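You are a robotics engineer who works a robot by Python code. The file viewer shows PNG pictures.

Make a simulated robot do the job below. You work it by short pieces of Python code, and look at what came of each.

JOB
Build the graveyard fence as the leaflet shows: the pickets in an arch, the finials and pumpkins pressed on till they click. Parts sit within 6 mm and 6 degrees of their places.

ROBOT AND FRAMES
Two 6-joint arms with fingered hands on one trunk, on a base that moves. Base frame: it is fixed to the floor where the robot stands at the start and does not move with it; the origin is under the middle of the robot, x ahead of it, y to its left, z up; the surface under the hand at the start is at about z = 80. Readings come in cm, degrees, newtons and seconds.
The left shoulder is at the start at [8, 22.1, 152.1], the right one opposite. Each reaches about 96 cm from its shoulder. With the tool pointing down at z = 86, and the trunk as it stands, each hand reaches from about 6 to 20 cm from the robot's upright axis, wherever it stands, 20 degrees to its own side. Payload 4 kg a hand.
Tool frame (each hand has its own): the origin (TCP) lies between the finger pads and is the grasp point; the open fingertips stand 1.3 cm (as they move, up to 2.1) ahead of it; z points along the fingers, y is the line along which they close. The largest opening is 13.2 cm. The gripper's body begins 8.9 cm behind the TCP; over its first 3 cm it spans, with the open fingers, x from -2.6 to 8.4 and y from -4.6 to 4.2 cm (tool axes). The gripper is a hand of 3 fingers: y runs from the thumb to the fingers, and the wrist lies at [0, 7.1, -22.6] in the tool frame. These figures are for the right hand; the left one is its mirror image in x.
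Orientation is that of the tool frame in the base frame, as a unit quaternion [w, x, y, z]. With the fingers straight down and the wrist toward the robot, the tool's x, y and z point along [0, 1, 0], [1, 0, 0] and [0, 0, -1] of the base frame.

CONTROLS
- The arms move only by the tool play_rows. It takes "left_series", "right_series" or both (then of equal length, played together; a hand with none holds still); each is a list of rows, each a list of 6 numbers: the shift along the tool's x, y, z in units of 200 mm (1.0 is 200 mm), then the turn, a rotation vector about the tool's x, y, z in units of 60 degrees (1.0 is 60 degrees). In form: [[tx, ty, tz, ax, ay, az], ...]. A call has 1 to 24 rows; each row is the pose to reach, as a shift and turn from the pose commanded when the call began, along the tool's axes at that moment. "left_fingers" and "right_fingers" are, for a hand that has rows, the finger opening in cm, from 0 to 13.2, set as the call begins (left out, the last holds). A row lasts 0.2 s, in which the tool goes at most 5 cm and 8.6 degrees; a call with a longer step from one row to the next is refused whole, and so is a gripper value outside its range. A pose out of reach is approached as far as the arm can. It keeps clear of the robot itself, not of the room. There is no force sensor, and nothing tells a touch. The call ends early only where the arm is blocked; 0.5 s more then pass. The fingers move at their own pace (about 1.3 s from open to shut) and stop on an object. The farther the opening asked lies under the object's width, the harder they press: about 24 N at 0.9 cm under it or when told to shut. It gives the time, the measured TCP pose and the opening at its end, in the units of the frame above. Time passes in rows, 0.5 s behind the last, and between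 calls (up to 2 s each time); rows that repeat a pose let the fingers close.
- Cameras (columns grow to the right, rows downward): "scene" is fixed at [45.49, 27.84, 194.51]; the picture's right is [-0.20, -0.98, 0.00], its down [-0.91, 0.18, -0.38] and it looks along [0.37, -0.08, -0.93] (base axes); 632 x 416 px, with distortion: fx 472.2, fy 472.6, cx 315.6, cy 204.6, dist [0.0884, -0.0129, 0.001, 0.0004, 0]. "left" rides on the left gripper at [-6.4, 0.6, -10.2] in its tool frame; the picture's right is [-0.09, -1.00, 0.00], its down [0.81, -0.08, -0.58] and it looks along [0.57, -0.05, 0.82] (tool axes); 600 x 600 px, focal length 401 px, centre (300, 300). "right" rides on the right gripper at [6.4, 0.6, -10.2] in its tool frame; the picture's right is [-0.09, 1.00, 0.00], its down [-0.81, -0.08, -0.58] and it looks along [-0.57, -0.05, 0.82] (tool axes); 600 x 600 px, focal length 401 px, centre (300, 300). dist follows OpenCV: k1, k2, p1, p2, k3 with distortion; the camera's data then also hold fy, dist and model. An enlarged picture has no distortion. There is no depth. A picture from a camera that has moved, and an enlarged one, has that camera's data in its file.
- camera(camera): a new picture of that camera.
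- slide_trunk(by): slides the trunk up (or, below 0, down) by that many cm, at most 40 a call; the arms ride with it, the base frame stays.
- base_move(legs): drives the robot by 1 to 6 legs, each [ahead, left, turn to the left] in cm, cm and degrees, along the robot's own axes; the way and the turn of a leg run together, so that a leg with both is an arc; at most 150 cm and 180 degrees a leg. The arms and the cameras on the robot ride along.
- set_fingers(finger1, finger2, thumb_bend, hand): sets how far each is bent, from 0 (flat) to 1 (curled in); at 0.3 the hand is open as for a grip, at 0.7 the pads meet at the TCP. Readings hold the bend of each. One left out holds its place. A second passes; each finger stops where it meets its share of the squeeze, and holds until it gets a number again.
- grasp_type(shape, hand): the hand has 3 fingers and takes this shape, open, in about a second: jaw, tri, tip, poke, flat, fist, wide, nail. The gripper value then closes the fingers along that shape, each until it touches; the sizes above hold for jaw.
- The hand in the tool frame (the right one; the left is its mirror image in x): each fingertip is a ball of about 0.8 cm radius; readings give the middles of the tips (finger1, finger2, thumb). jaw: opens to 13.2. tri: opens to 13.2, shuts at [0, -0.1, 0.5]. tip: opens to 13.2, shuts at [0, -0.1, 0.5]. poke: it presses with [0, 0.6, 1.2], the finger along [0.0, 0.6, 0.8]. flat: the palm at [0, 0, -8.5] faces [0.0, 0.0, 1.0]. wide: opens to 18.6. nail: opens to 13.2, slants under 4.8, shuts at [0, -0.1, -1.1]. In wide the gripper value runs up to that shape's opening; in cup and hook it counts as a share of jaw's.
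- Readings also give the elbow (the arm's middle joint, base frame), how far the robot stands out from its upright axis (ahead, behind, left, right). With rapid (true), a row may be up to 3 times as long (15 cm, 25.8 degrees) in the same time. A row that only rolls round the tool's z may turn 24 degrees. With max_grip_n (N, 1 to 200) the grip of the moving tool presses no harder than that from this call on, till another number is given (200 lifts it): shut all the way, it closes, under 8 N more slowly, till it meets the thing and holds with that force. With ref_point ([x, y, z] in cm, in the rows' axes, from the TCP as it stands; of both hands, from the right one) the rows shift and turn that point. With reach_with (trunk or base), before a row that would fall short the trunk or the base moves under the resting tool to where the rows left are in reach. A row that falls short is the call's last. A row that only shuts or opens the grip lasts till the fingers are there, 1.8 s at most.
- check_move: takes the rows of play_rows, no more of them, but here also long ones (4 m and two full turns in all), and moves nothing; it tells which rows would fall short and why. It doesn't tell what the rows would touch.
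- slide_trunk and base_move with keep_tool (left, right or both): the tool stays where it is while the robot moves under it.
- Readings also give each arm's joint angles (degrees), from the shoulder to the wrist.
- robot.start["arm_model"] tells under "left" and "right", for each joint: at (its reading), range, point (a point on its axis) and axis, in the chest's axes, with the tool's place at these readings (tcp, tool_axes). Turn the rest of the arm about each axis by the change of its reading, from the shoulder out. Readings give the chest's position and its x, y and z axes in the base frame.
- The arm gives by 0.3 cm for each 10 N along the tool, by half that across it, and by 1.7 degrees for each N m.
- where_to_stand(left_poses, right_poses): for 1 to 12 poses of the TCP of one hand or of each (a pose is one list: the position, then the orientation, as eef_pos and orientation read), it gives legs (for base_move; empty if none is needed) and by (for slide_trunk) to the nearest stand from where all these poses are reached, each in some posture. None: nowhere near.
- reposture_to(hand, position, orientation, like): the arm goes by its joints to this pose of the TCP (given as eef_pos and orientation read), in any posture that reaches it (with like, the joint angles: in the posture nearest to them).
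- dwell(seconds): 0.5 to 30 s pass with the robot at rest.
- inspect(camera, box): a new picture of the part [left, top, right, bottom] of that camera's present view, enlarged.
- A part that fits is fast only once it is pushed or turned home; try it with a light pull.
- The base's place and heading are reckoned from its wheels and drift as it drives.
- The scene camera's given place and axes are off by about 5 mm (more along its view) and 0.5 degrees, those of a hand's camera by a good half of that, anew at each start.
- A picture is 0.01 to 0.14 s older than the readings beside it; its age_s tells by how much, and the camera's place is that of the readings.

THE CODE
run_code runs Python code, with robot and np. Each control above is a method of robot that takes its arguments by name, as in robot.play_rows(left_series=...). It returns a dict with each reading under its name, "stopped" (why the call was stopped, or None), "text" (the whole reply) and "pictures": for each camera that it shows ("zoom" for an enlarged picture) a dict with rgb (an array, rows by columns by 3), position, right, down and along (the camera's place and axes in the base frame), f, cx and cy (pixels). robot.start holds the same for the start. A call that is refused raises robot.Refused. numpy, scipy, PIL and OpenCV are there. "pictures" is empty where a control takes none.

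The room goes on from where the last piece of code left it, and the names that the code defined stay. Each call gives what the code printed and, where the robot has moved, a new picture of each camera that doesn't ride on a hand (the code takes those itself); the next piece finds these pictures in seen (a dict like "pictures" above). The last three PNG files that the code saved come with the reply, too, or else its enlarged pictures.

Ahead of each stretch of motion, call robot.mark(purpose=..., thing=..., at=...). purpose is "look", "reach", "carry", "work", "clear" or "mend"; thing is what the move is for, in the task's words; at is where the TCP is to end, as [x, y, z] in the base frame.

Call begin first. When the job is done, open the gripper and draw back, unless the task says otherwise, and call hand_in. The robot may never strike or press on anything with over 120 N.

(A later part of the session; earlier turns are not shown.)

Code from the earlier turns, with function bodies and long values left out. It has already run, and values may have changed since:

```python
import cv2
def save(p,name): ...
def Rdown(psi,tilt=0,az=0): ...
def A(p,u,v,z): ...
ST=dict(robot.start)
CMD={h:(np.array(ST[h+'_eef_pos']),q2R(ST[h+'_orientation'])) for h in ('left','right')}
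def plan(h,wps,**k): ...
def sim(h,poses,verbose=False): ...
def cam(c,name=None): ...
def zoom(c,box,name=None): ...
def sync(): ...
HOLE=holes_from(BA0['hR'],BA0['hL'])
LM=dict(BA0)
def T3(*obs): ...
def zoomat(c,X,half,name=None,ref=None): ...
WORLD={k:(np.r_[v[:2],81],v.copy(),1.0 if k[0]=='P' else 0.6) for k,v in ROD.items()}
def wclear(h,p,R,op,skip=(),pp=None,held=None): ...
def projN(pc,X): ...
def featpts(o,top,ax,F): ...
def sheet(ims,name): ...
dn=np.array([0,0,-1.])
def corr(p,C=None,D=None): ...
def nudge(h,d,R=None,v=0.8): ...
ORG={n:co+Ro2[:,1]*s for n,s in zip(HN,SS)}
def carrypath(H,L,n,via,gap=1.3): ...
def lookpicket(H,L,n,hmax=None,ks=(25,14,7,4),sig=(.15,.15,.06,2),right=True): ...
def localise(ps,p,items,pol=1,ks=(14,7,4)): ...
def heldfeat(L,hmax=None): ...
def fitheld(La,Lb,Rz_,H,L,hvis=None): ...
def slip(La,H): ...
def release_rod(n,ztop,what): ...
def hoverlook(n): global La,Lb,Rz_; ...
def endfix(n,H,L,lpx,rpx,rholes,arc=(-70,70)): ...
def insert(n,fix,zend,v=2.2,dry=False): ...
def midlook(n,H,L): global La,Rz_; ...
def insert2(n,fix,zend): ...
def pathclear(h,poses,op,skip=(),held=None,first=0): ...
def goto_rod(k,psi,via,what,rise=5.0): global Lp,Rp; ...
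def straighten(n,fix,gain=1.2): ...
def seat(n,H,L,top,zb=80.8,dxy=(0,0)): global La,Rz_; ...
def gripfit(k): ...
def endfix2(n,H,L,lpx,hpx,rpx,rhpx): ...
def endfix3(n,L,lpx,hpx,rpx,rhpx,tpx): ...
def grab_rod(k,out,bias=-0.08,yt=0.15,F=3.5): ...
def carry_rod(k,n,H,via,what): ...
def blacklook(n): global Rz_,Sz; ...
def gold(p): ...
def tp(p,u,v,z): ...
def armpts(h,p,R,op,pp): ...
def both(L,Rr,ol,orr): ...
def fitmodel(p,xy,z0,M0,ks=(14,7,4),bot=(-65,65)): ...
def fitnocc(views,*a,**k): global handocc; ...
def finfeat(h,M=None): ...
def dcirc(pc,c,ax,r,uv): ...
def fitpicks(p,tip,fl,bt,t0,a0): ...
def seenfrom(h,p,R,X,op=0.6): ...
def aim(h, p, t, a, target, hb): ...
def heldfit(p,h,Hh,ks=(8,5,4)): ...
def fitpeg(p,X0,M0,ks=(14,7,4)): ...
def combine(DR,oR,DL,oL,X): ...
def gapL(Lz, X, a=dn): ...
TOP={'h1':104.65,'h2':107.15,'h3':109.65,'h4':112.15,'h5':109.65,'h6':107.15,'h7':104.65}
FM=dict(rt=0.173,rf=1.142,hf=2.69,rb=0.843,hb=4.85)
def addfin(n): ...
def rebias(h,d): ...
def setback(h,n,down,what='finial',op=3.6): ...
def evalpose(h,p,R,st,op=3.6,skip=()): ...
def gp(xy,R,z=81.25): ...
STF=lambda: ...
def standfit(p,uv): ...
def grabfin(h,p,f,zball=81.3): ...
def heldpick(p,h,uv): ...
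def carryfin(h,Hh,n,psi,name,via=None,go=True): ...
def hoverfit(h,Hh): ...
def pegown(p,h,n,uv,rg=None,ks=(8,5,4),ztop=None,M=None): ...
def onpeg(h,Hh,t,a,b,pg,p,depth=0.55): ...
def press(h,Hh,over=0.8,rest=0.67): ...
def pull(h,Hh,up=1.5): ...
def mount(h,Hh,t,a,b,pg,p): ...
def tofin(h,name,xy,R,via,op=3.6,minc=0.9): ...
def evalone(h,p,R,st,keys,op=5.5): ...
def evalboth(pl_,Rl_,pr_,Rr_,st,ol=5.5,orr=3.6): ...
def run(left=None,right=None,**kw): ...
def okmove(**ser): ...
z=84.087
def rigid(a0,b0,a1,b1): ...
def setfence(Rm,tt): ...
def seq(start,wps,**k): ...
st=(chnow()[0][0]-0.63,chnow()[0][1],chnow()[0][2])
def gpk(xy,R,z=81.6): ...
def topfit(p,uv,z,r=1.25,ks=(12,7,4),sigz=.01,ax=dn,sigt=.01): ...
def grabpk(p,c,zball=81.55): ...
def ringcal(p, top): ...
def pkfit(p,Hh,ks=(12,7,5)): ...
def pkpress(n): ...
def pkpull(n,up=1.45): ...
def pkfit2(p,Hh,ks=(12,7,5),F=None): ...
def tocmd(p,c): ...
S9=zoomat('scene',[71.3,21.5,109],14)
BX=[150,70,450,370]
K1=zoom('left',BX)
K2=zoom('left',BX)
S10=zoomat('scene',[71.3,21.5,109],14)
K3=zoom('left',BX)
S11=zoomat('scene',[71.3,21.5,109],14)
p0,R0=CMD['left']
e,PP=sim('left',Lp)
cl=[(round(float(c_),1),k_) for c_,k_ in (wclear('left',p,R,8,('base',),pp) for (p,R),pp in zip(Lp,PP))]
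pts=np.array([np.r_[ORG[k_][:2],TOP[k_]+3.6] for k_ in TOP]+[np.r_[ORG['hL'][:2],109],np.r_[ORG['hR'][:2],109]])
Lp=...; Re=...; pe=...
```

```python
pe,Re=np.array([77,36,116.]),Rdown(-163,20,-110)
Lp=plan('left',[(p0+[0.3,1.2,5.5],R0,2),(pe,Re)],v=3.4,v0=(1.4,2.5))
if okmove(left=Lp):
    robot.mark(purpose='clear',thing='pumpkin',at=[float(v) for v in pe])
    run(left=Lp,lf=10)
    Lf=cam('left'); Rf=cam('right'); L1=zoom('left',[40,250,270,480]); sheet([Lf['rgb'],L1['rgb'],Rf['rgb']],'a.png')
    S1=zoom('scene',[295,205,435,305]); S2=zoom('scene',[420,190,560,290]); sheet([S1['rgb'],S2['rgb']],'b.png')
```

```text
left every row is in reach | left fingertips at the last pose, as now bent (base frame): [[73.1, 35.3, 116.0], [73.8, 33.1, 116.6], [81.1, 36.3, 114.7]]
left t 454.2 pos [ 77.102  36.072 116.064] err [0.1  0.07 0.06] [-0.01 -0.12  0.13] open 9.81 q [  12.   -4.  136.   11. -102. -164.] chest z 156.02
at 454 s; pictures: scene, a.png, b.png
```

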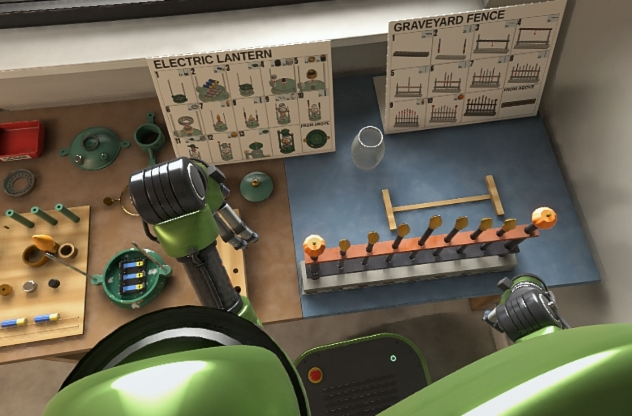

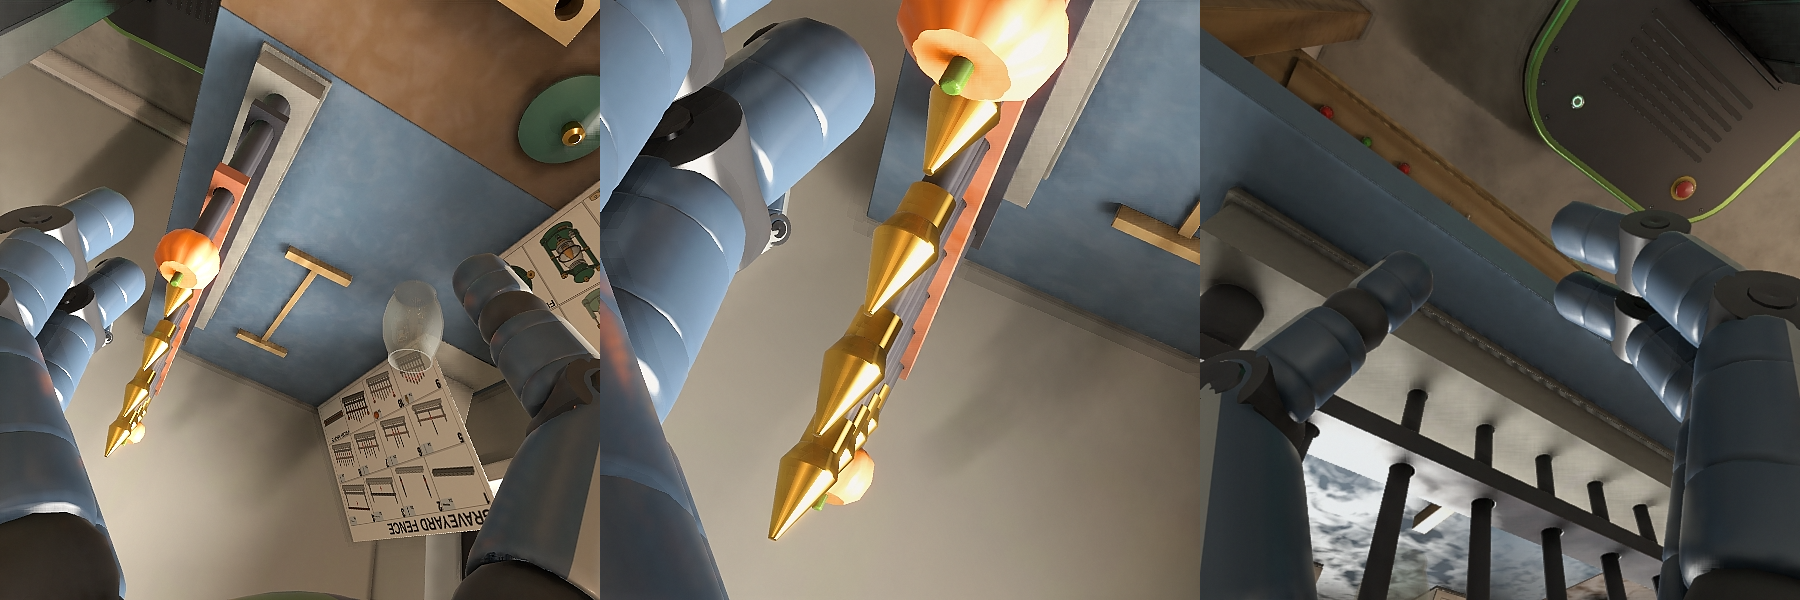

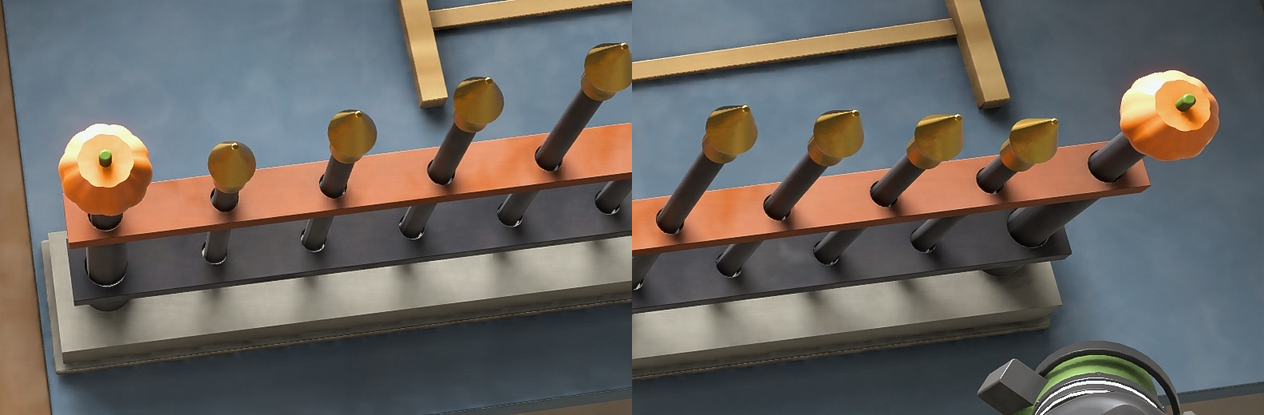

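```python
S3=zoom('scene',[285,250,345,300]); S4=zoom('scene',[480,238,540,288])
tipsS={'h7':(S1,234,147),'h6':(S1,357,114),'h5':(S1,488,81),'h4':(S1,624,46),'h3':(S2,222,113),'h2':(S2,327,117),'h1':(S2,422,121),'hL':(S1,105,156),'hR':(S2,557,99)}
tipsL={'h7':(L1,329,172),'h6':(L1,270,311),'h5':(L1,217,432),'h4':(L1,172,538),'hL':(L1,352,87),'hR':(L1,217,507)}
cNL=A(S1,64,353,z); cNR=A(S2,429,304,z); print('base corners vs start',(cNL-LM['cNL']).round(2),(cNR-LM['cNR']).round(2))
for nm,(p,u,v) in tipsS.items():
    zt=TOP[nm]+3.63 if nm in TOP else 109.0
    X=A(p,u,v,zt); s_=f'{nm}: off its hole at nominal height {(X-HOLE[nm])[:2].round(2)}'
    if nm in tipsL: X3,e=T3((p,u,v),tipsL[nm]); s_+=f' | triangulated z {X3[2]:.2f} (nominal {zt:.2f}) off {(X3-HOLE[nm])[:2].round(2)} miss {e}'
    print(s_)
print('orange hole h7',(A(S1,225,197,99.78)-HOLE['h7'])[:2].round(2),'h1',(A(S2,359,180,99.78)-HOLE['h1'])[:2].round(2),'black h7',(A(S1,214,251,89.3)-HOLE['h7'])[:2].round(2),'h1',(A(S2,292,238,89.3)-HOLE['h1'])[:2].round(2))
Sn=cam('scene'); S0=robot.start['pictures']['scene']['rgb']; sheet([S0,Sn['rgb'],((S0.astype(int)+Sn['rgb'])//2).astype(np.uint8)],'a.png')
R1=zoom('right',[0,260,300,560]); L2=zoom('left',[200,30,350,180]); sheet([R1['rgb'],L2['rgb']],'b.png')
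```

```text
base corners vs start [-0.16  0.41 -0.  ] [-0.31  0.57 -0.  ]
h7: off its hole at nominal height [-0.15  0.05] | triangulated z 108.15 (nominal 108.28) off [-0.22  0.07] miss [0.11, 0.11]
h6: off its hole at nominal height [-0.07  0.09] | triangulated z 110.58 (nominal 110.78) off [-0.18  0.11] miss [0.17, 0.17]
h5: off its hole at nominal height [-0.08  0.06] | triangulated z 113.08 (nominal 113.28) off [-0.22  0.07] miss [0.2, 0.2]
h4: off its hole at nominal height [-0.06  0.08] | triangulated z 115.62 (nominal 115.78) off [-0.22  0.09] miss [0.2, 0.2]
h3: off its hole at nominal height [-0.02  0.09]
h2: off its hole at nominal height [ 0.   -0.03]
h1: off its hole at nominal height [0.05 0.04]
hL: off its hole at nominal height [-0.06  0.  ] | triangulated z 109.08 (nominal 109.00) off [-0.18  0.04] miss [0.09, 0.09]
hR: off its hole at nominal height [ 0.09 -0.13] | triangulated z 109.02 (nominal 109.00) off [-0.17 -0.01] miss [0.25, 0.25]
orange hole h7 [-0.08  0.01] h1 [-0.02 -0.01] black h7 [-0.11  0.08] h1 [ 0.08 -0.05]
at 454 s; pictures: a.png, b.png
```

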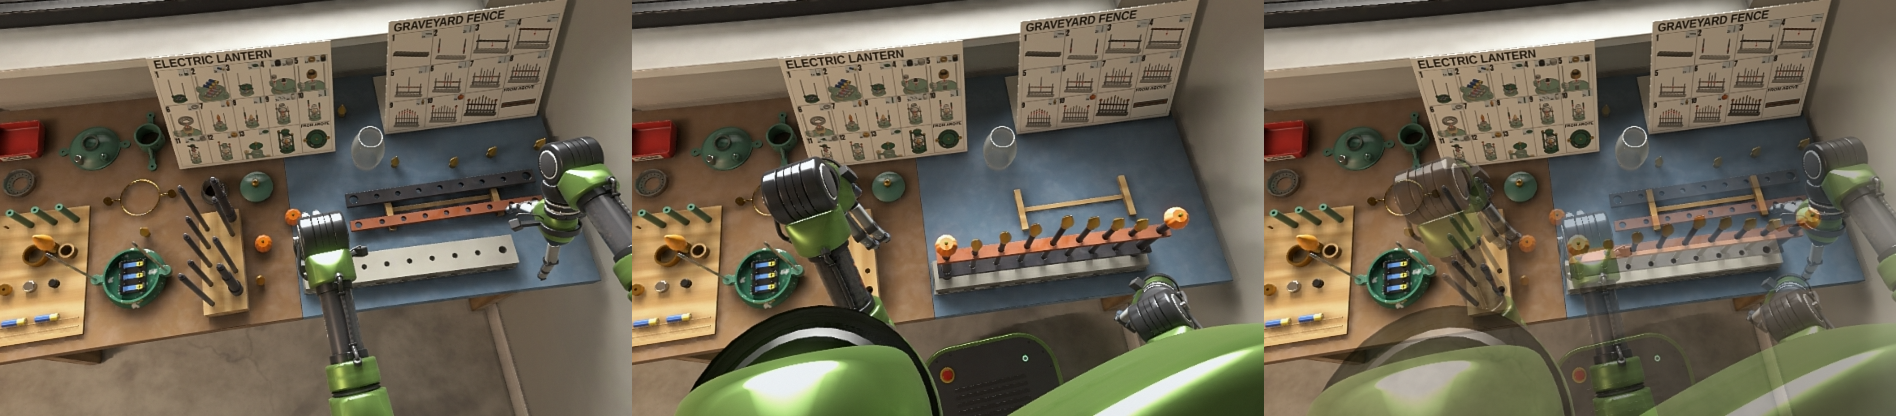

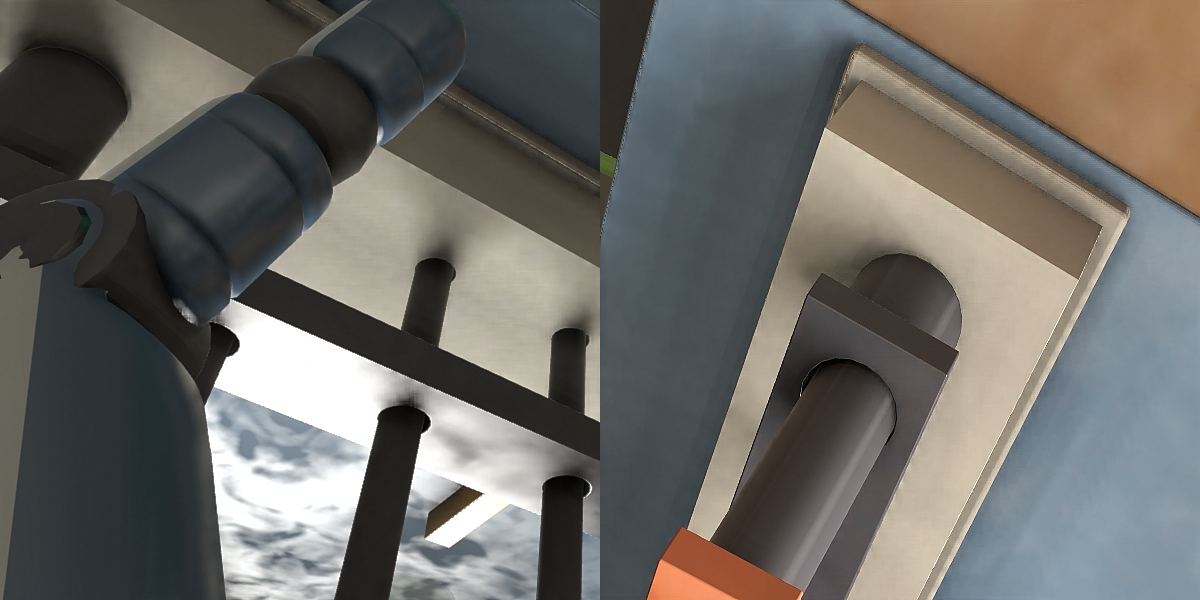

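```python
p0,R0=CMD['left']; RC=Rdown(174); xy=ORG['h2'][:2]+[-0.25,0.05]; g=gp(xy,RC,TOP['h2']-1.22+1.1)
Lp=plan('left',[(np.array([81,10,118]),Rdown(-175,5,-100),10),(g+[9,0,7.5],RC,6),(g+[0,0,6.3],RC)],v=4.2,v1=(1.4,2.5))
e,c=pathclear('left',Lp,3.6,skip=('base',),first=0); print(evalpose('left',g,RC,st,op=3.6,skip=('finh2','pkh2'))); ca=both(Lp+[(g,RC)],[CMD['right']],3.6,3.7)
if e<0.03 and c>1.2 and ca>3 and okmove(left=Lp+[(g,RC)]):
    robot.mark(purpose='mend',thing='finial that was bumped',at=[float(v) for v in g])
    run(left=Lp,lf=3.6)
    Lf=cam('left'); Lz=zoomat('left',np.r_[xy,108.2],60,ref=Lf); sheet([Lf['rgb'],Lz['rgb']],'a.png')
```

```text
left 17 rows; maxerr 0.0 min [ -68.   -4.   94.  -35. -102. -162.] max [   7.   25.  136.    8.  -93. -129.] maxstep 9.0
  clearance 2.1 ('finh2', 14) start 
(array([ -68.,   19.,   92.,  -35.,  -89., -124.]), np.float64(0.0), np.float64(2.9), 'finh4')
left 18 rows; maxerr 0.0 min [ -68.   -4.   92.  -35. -102. -162.] max [   7.   25.  136.    8.  -89. -124.] maxstep 9.0
right 18 rows; maxerr 0.0 min [   2.  -48.  120.  -39.  -50. -112.] max [   2.  -48.  120.  -39.  -50. -112.] maxstep 0.0
arm-arm 7.3 at 17 of 18
left every row is in reach | left fingertips at the last pose, as now bent (base frame): [[63.5, -9.2, 107.0], [63.3, -11.6, 107.0], [75.0, -11.7, 107.1]]
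left t 458.8 pos [ 69.168 -10.415 113.814] err [ 0.11  0.03 -0.02] [-0.08  0.08  0.27] open 3.58 q [ -69.   21.   99.  -35.  -98. -129.] chest z 155.99
at 459 s; pictures: scene, a.png
```

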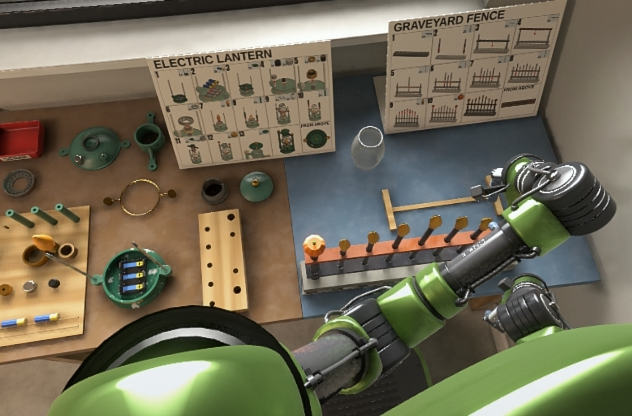

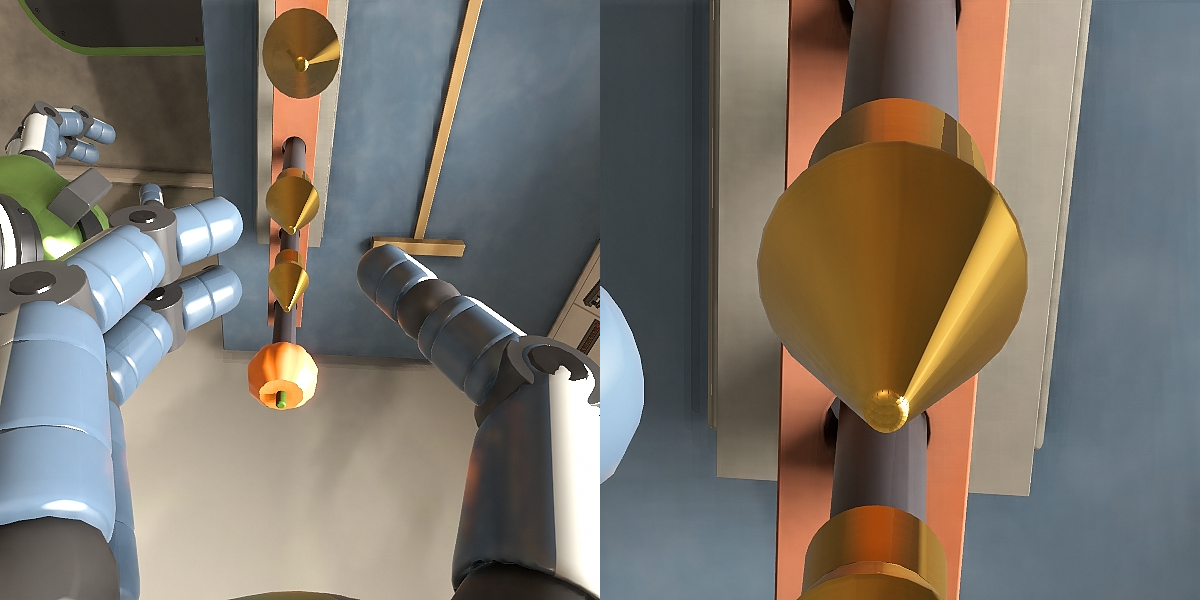

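```python
f,a_,im=fitnocc([(Lz,STF())],A(Lz,288,411,TOP['h2']+3.63),dn,sig=(.3,.3,.1,.3),ks=(9,6,4)); print(f,a_)
La=grabfin('left',Lz,f,TOP['h2']-1.22+1.05); ft=np.array(ST['left_fingertips'])
B2=[200,110,400,310]; Q1=zoom('left',B2)
if 0.7<ft[0,1]<1.7 and 0.7<ft[1,1]<1.7:
    robot.mark(purpose='work',thing='finial that was bumped',at=[float(v) for v in CMD['left'][0]+[0,0,0.9]])
    run(left=nudge('left',[0,0,0.95],v=0.5),max_grip_n=10)
Q2=zoom('left',B2); sheet([Q1['rgb'],Q2['rgb']],'a.png')
```

```text
fit [(81, 0.32)] shift [-0.02 -0.03 -0.04  0.19  0.18]
[ 68.723 -10.242 110.743] [ 0.003 -0.003 -1.   ]
move [-0.12 -0.01 -6.34]
left t 460.6 pos [ 69.038 -10.376 107.424] err [ 0.1   0.08 -0.07] [-0.08  0.08  0.27] open 3.58 q [ -69.   18.   93.  -35.  -90. -123.] chest z 155.99
left t 462.2 pos [ 69.038 -10.386 107.414] err [ 0.1   0.07 -0.08] [-0.08  0.08  0.1 ] open 0.67 q [ -69.   18.   93.  -35.  -90. -123.] chest z 155.99
[[-1.27, 1.01, 0.49], [1.18, 1.21, 0.46], [-0.05, -1.23, 0.41]]
left t 463.6 pos [ 69.168 -10.385 108.464] err [0.23 0.07 0.02] [0.01 0.16 0.1 ] open 0.74 q [ -69.   18.   94.  -35.  -91. -124.] chest z 155.99
at 464 s; pictures: scene, a.png
```

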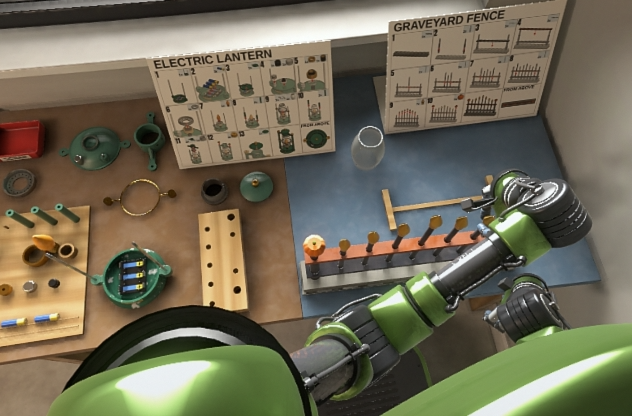

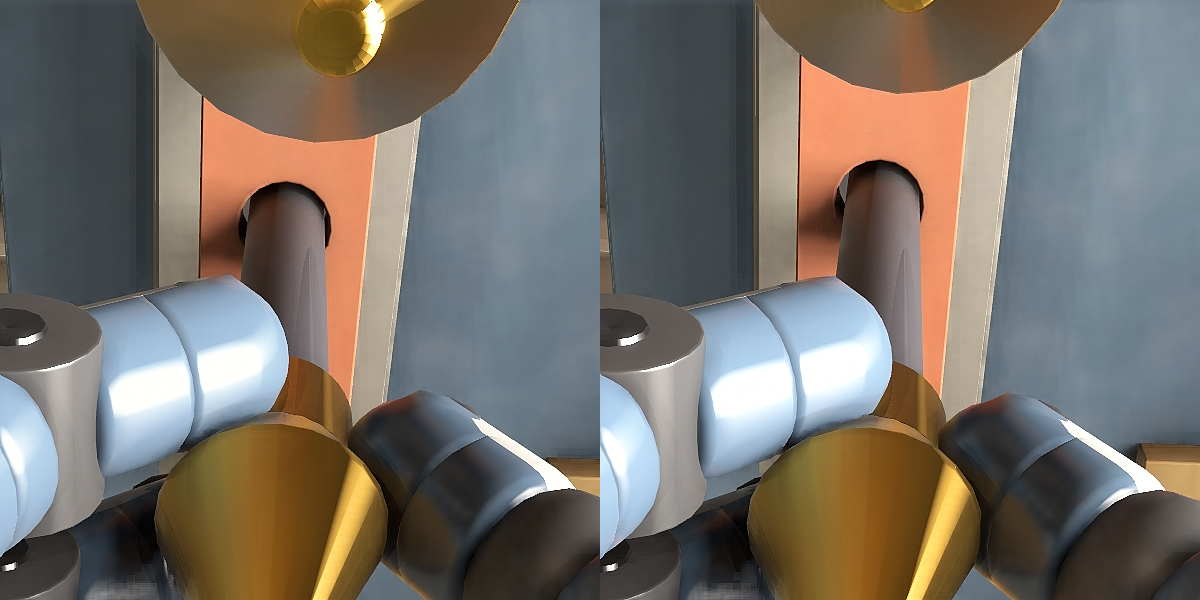

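```python
setback('left','h2',1.15)
p0,R0=CMD['left']; done=False
for pe,Re in ((np.array([60.,-2,119]),Rdown(168)),(np.array([80.,-5,119]),Rdown(178))):
    Lp=plan('left',[(p0+[0,0,11],R0,4),(pe,Re)],v=3.6,v0=(1.5,2.5))
    e,PP=sim('left',Lp); cl=[(round(float(c_),1),k_) for c_,k_ in (wclear('left',p,R,3.7,('base',),pp) for (p,R),pp in zip(Lp,PP))]; print(cl); ca=both(Lp,[CMD['right']],3.7,3.7)
    if not done and e<0.02 and min(cl[4:])[0]>1.5 and ca>4 and okmove(left=Lp):
        robot.mark(purpose='clear',thing='fence',at=[float(v) for v in pe]); run(left=Lp); done=True; break
Lf=cam('left'); S1=zoom('scene',[295,205,435,305]); S2=zoom('scene',[420,190,560,290]); sheet([S1['rgb'],S2['rgb']],'b.png'); save(Lf,'a.png')
```

```text
left t 465.9 pos [ 68.938 -10.366 107.334] err [0.   0.09 0.04] [-0.08  0.08  0.27] open 3.57 q [ -69.   18.   93.  -35.  -90. -123.] chest z 155.99
left 9 rows; maxerr 0.0 min [ -76.   10.   93.  -38. -110. -138.] max [ -68.   23.  125.  -35.  -90. -124.] maxstep 7.0
[(0.7, 'finh2'), (0.7, 'finh2'), (0.7, 'finh2'), (2.5, 'finh2'), (4.8, 'finh3'), (4.6, 'finh3'), (5.0, 'finh3'), (6.3, 'finh4'), (6.8, 'finh4')]
left 9 rows; maxerr 0.0 min [ -76.   10.   93.  -38. -110. -138.] max [ -68.   23.  125.  -35.  -90. -124.] maxstep 7.0
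right 9 rows; maxerr 0.0 min [   0.  -48.  120.  -39.  -51. -111.] max [   0.  -48.  120.  -39.  -51. -111.] maxstep 0.0
arm-arm 4.4 at 8 of 9
left every row is in reach | left fingertips at the last pose, as now bent (base frame): [[57.9, -0.8, 118.4], [57.3, -3.2, 118.4], [62.8, -3.1, 118.5]]
left t 468.1 pos [ 59.958  -1.878 119.024] err [-0.04  0.12  0.02] [-0.18 -0.14  0.41] open 3.65 q [ -77.   10.  125.  -39. -111. -137.] chest z 156.02
at 468 s; pictures: scene, b.png, a.png
```

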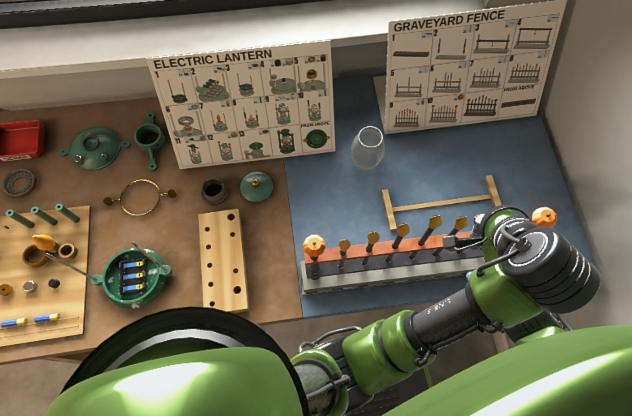

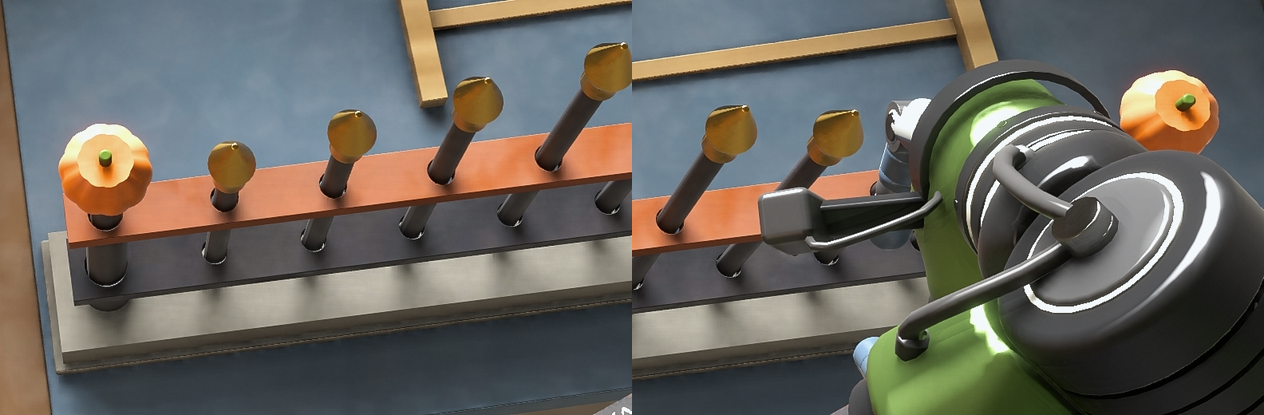

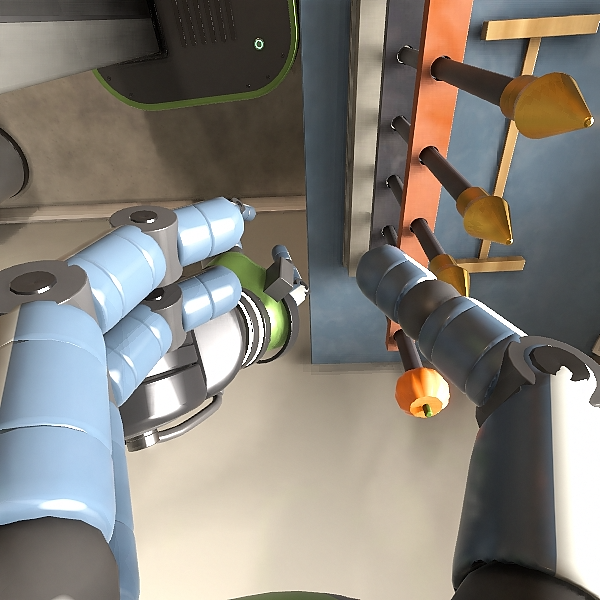

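```python
Lz=zoom('left',[400,170,540,310]); im=Lz['rgb'].copy(); pc=corr(Lz)
t3,_,_=fitnocc([(Lz,[('rim',FM['rt'],0.05,100,260,8),('rim',FM['rf'],FM['hf'],-100,100,24),('rim',FM['rb'],FM['hb'],-70,70,16)])],np.r_[ORG['h3'][:2]+[-0.3,0.1],TOP['h3']+3.63],dn,sig=(.4,.4,.01,.01),ks=(20,12,6,4))
sh=t3-np.r_[ORG['h3'][:2],TOP['h3']+3.63]; print('shift from neighbour',sh.round(2))
for nm in ('h3','h2'):
    t_=np.r_[ORG[nm][:2],TOP[nm]+3.63]+sh
    for u in projN(pc,featpts(pc['position'],t_,dn,[('rim',FM['rf'],FM['hf'],-100,100,24),('rim',FM['rb'],FM['hb'],-80,80,16)])[0]): cv2.circle(im,(int(u[0]),int(u[1])),1,(255,0,0),-1)
save({'rgb':im},'a.png'); print(ST['left_opening'],ST['right_opening'])
```

```text
fit [(48, 1.36)] shift [ 0.02  0.13 -0.    0.    0.  ]
shift from neighbour [-0.28  0.23 -0.  ]
3.65 3.73
at 468 s; pictures: a.png
```

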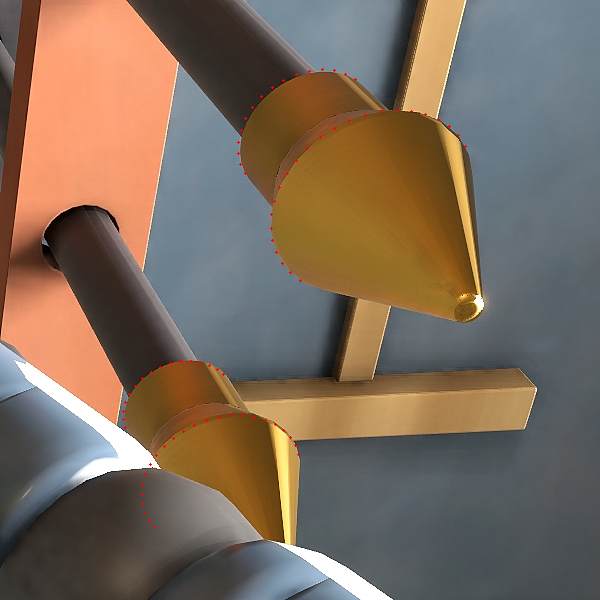

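Request:
hand_in()

```text
Handed in.
```

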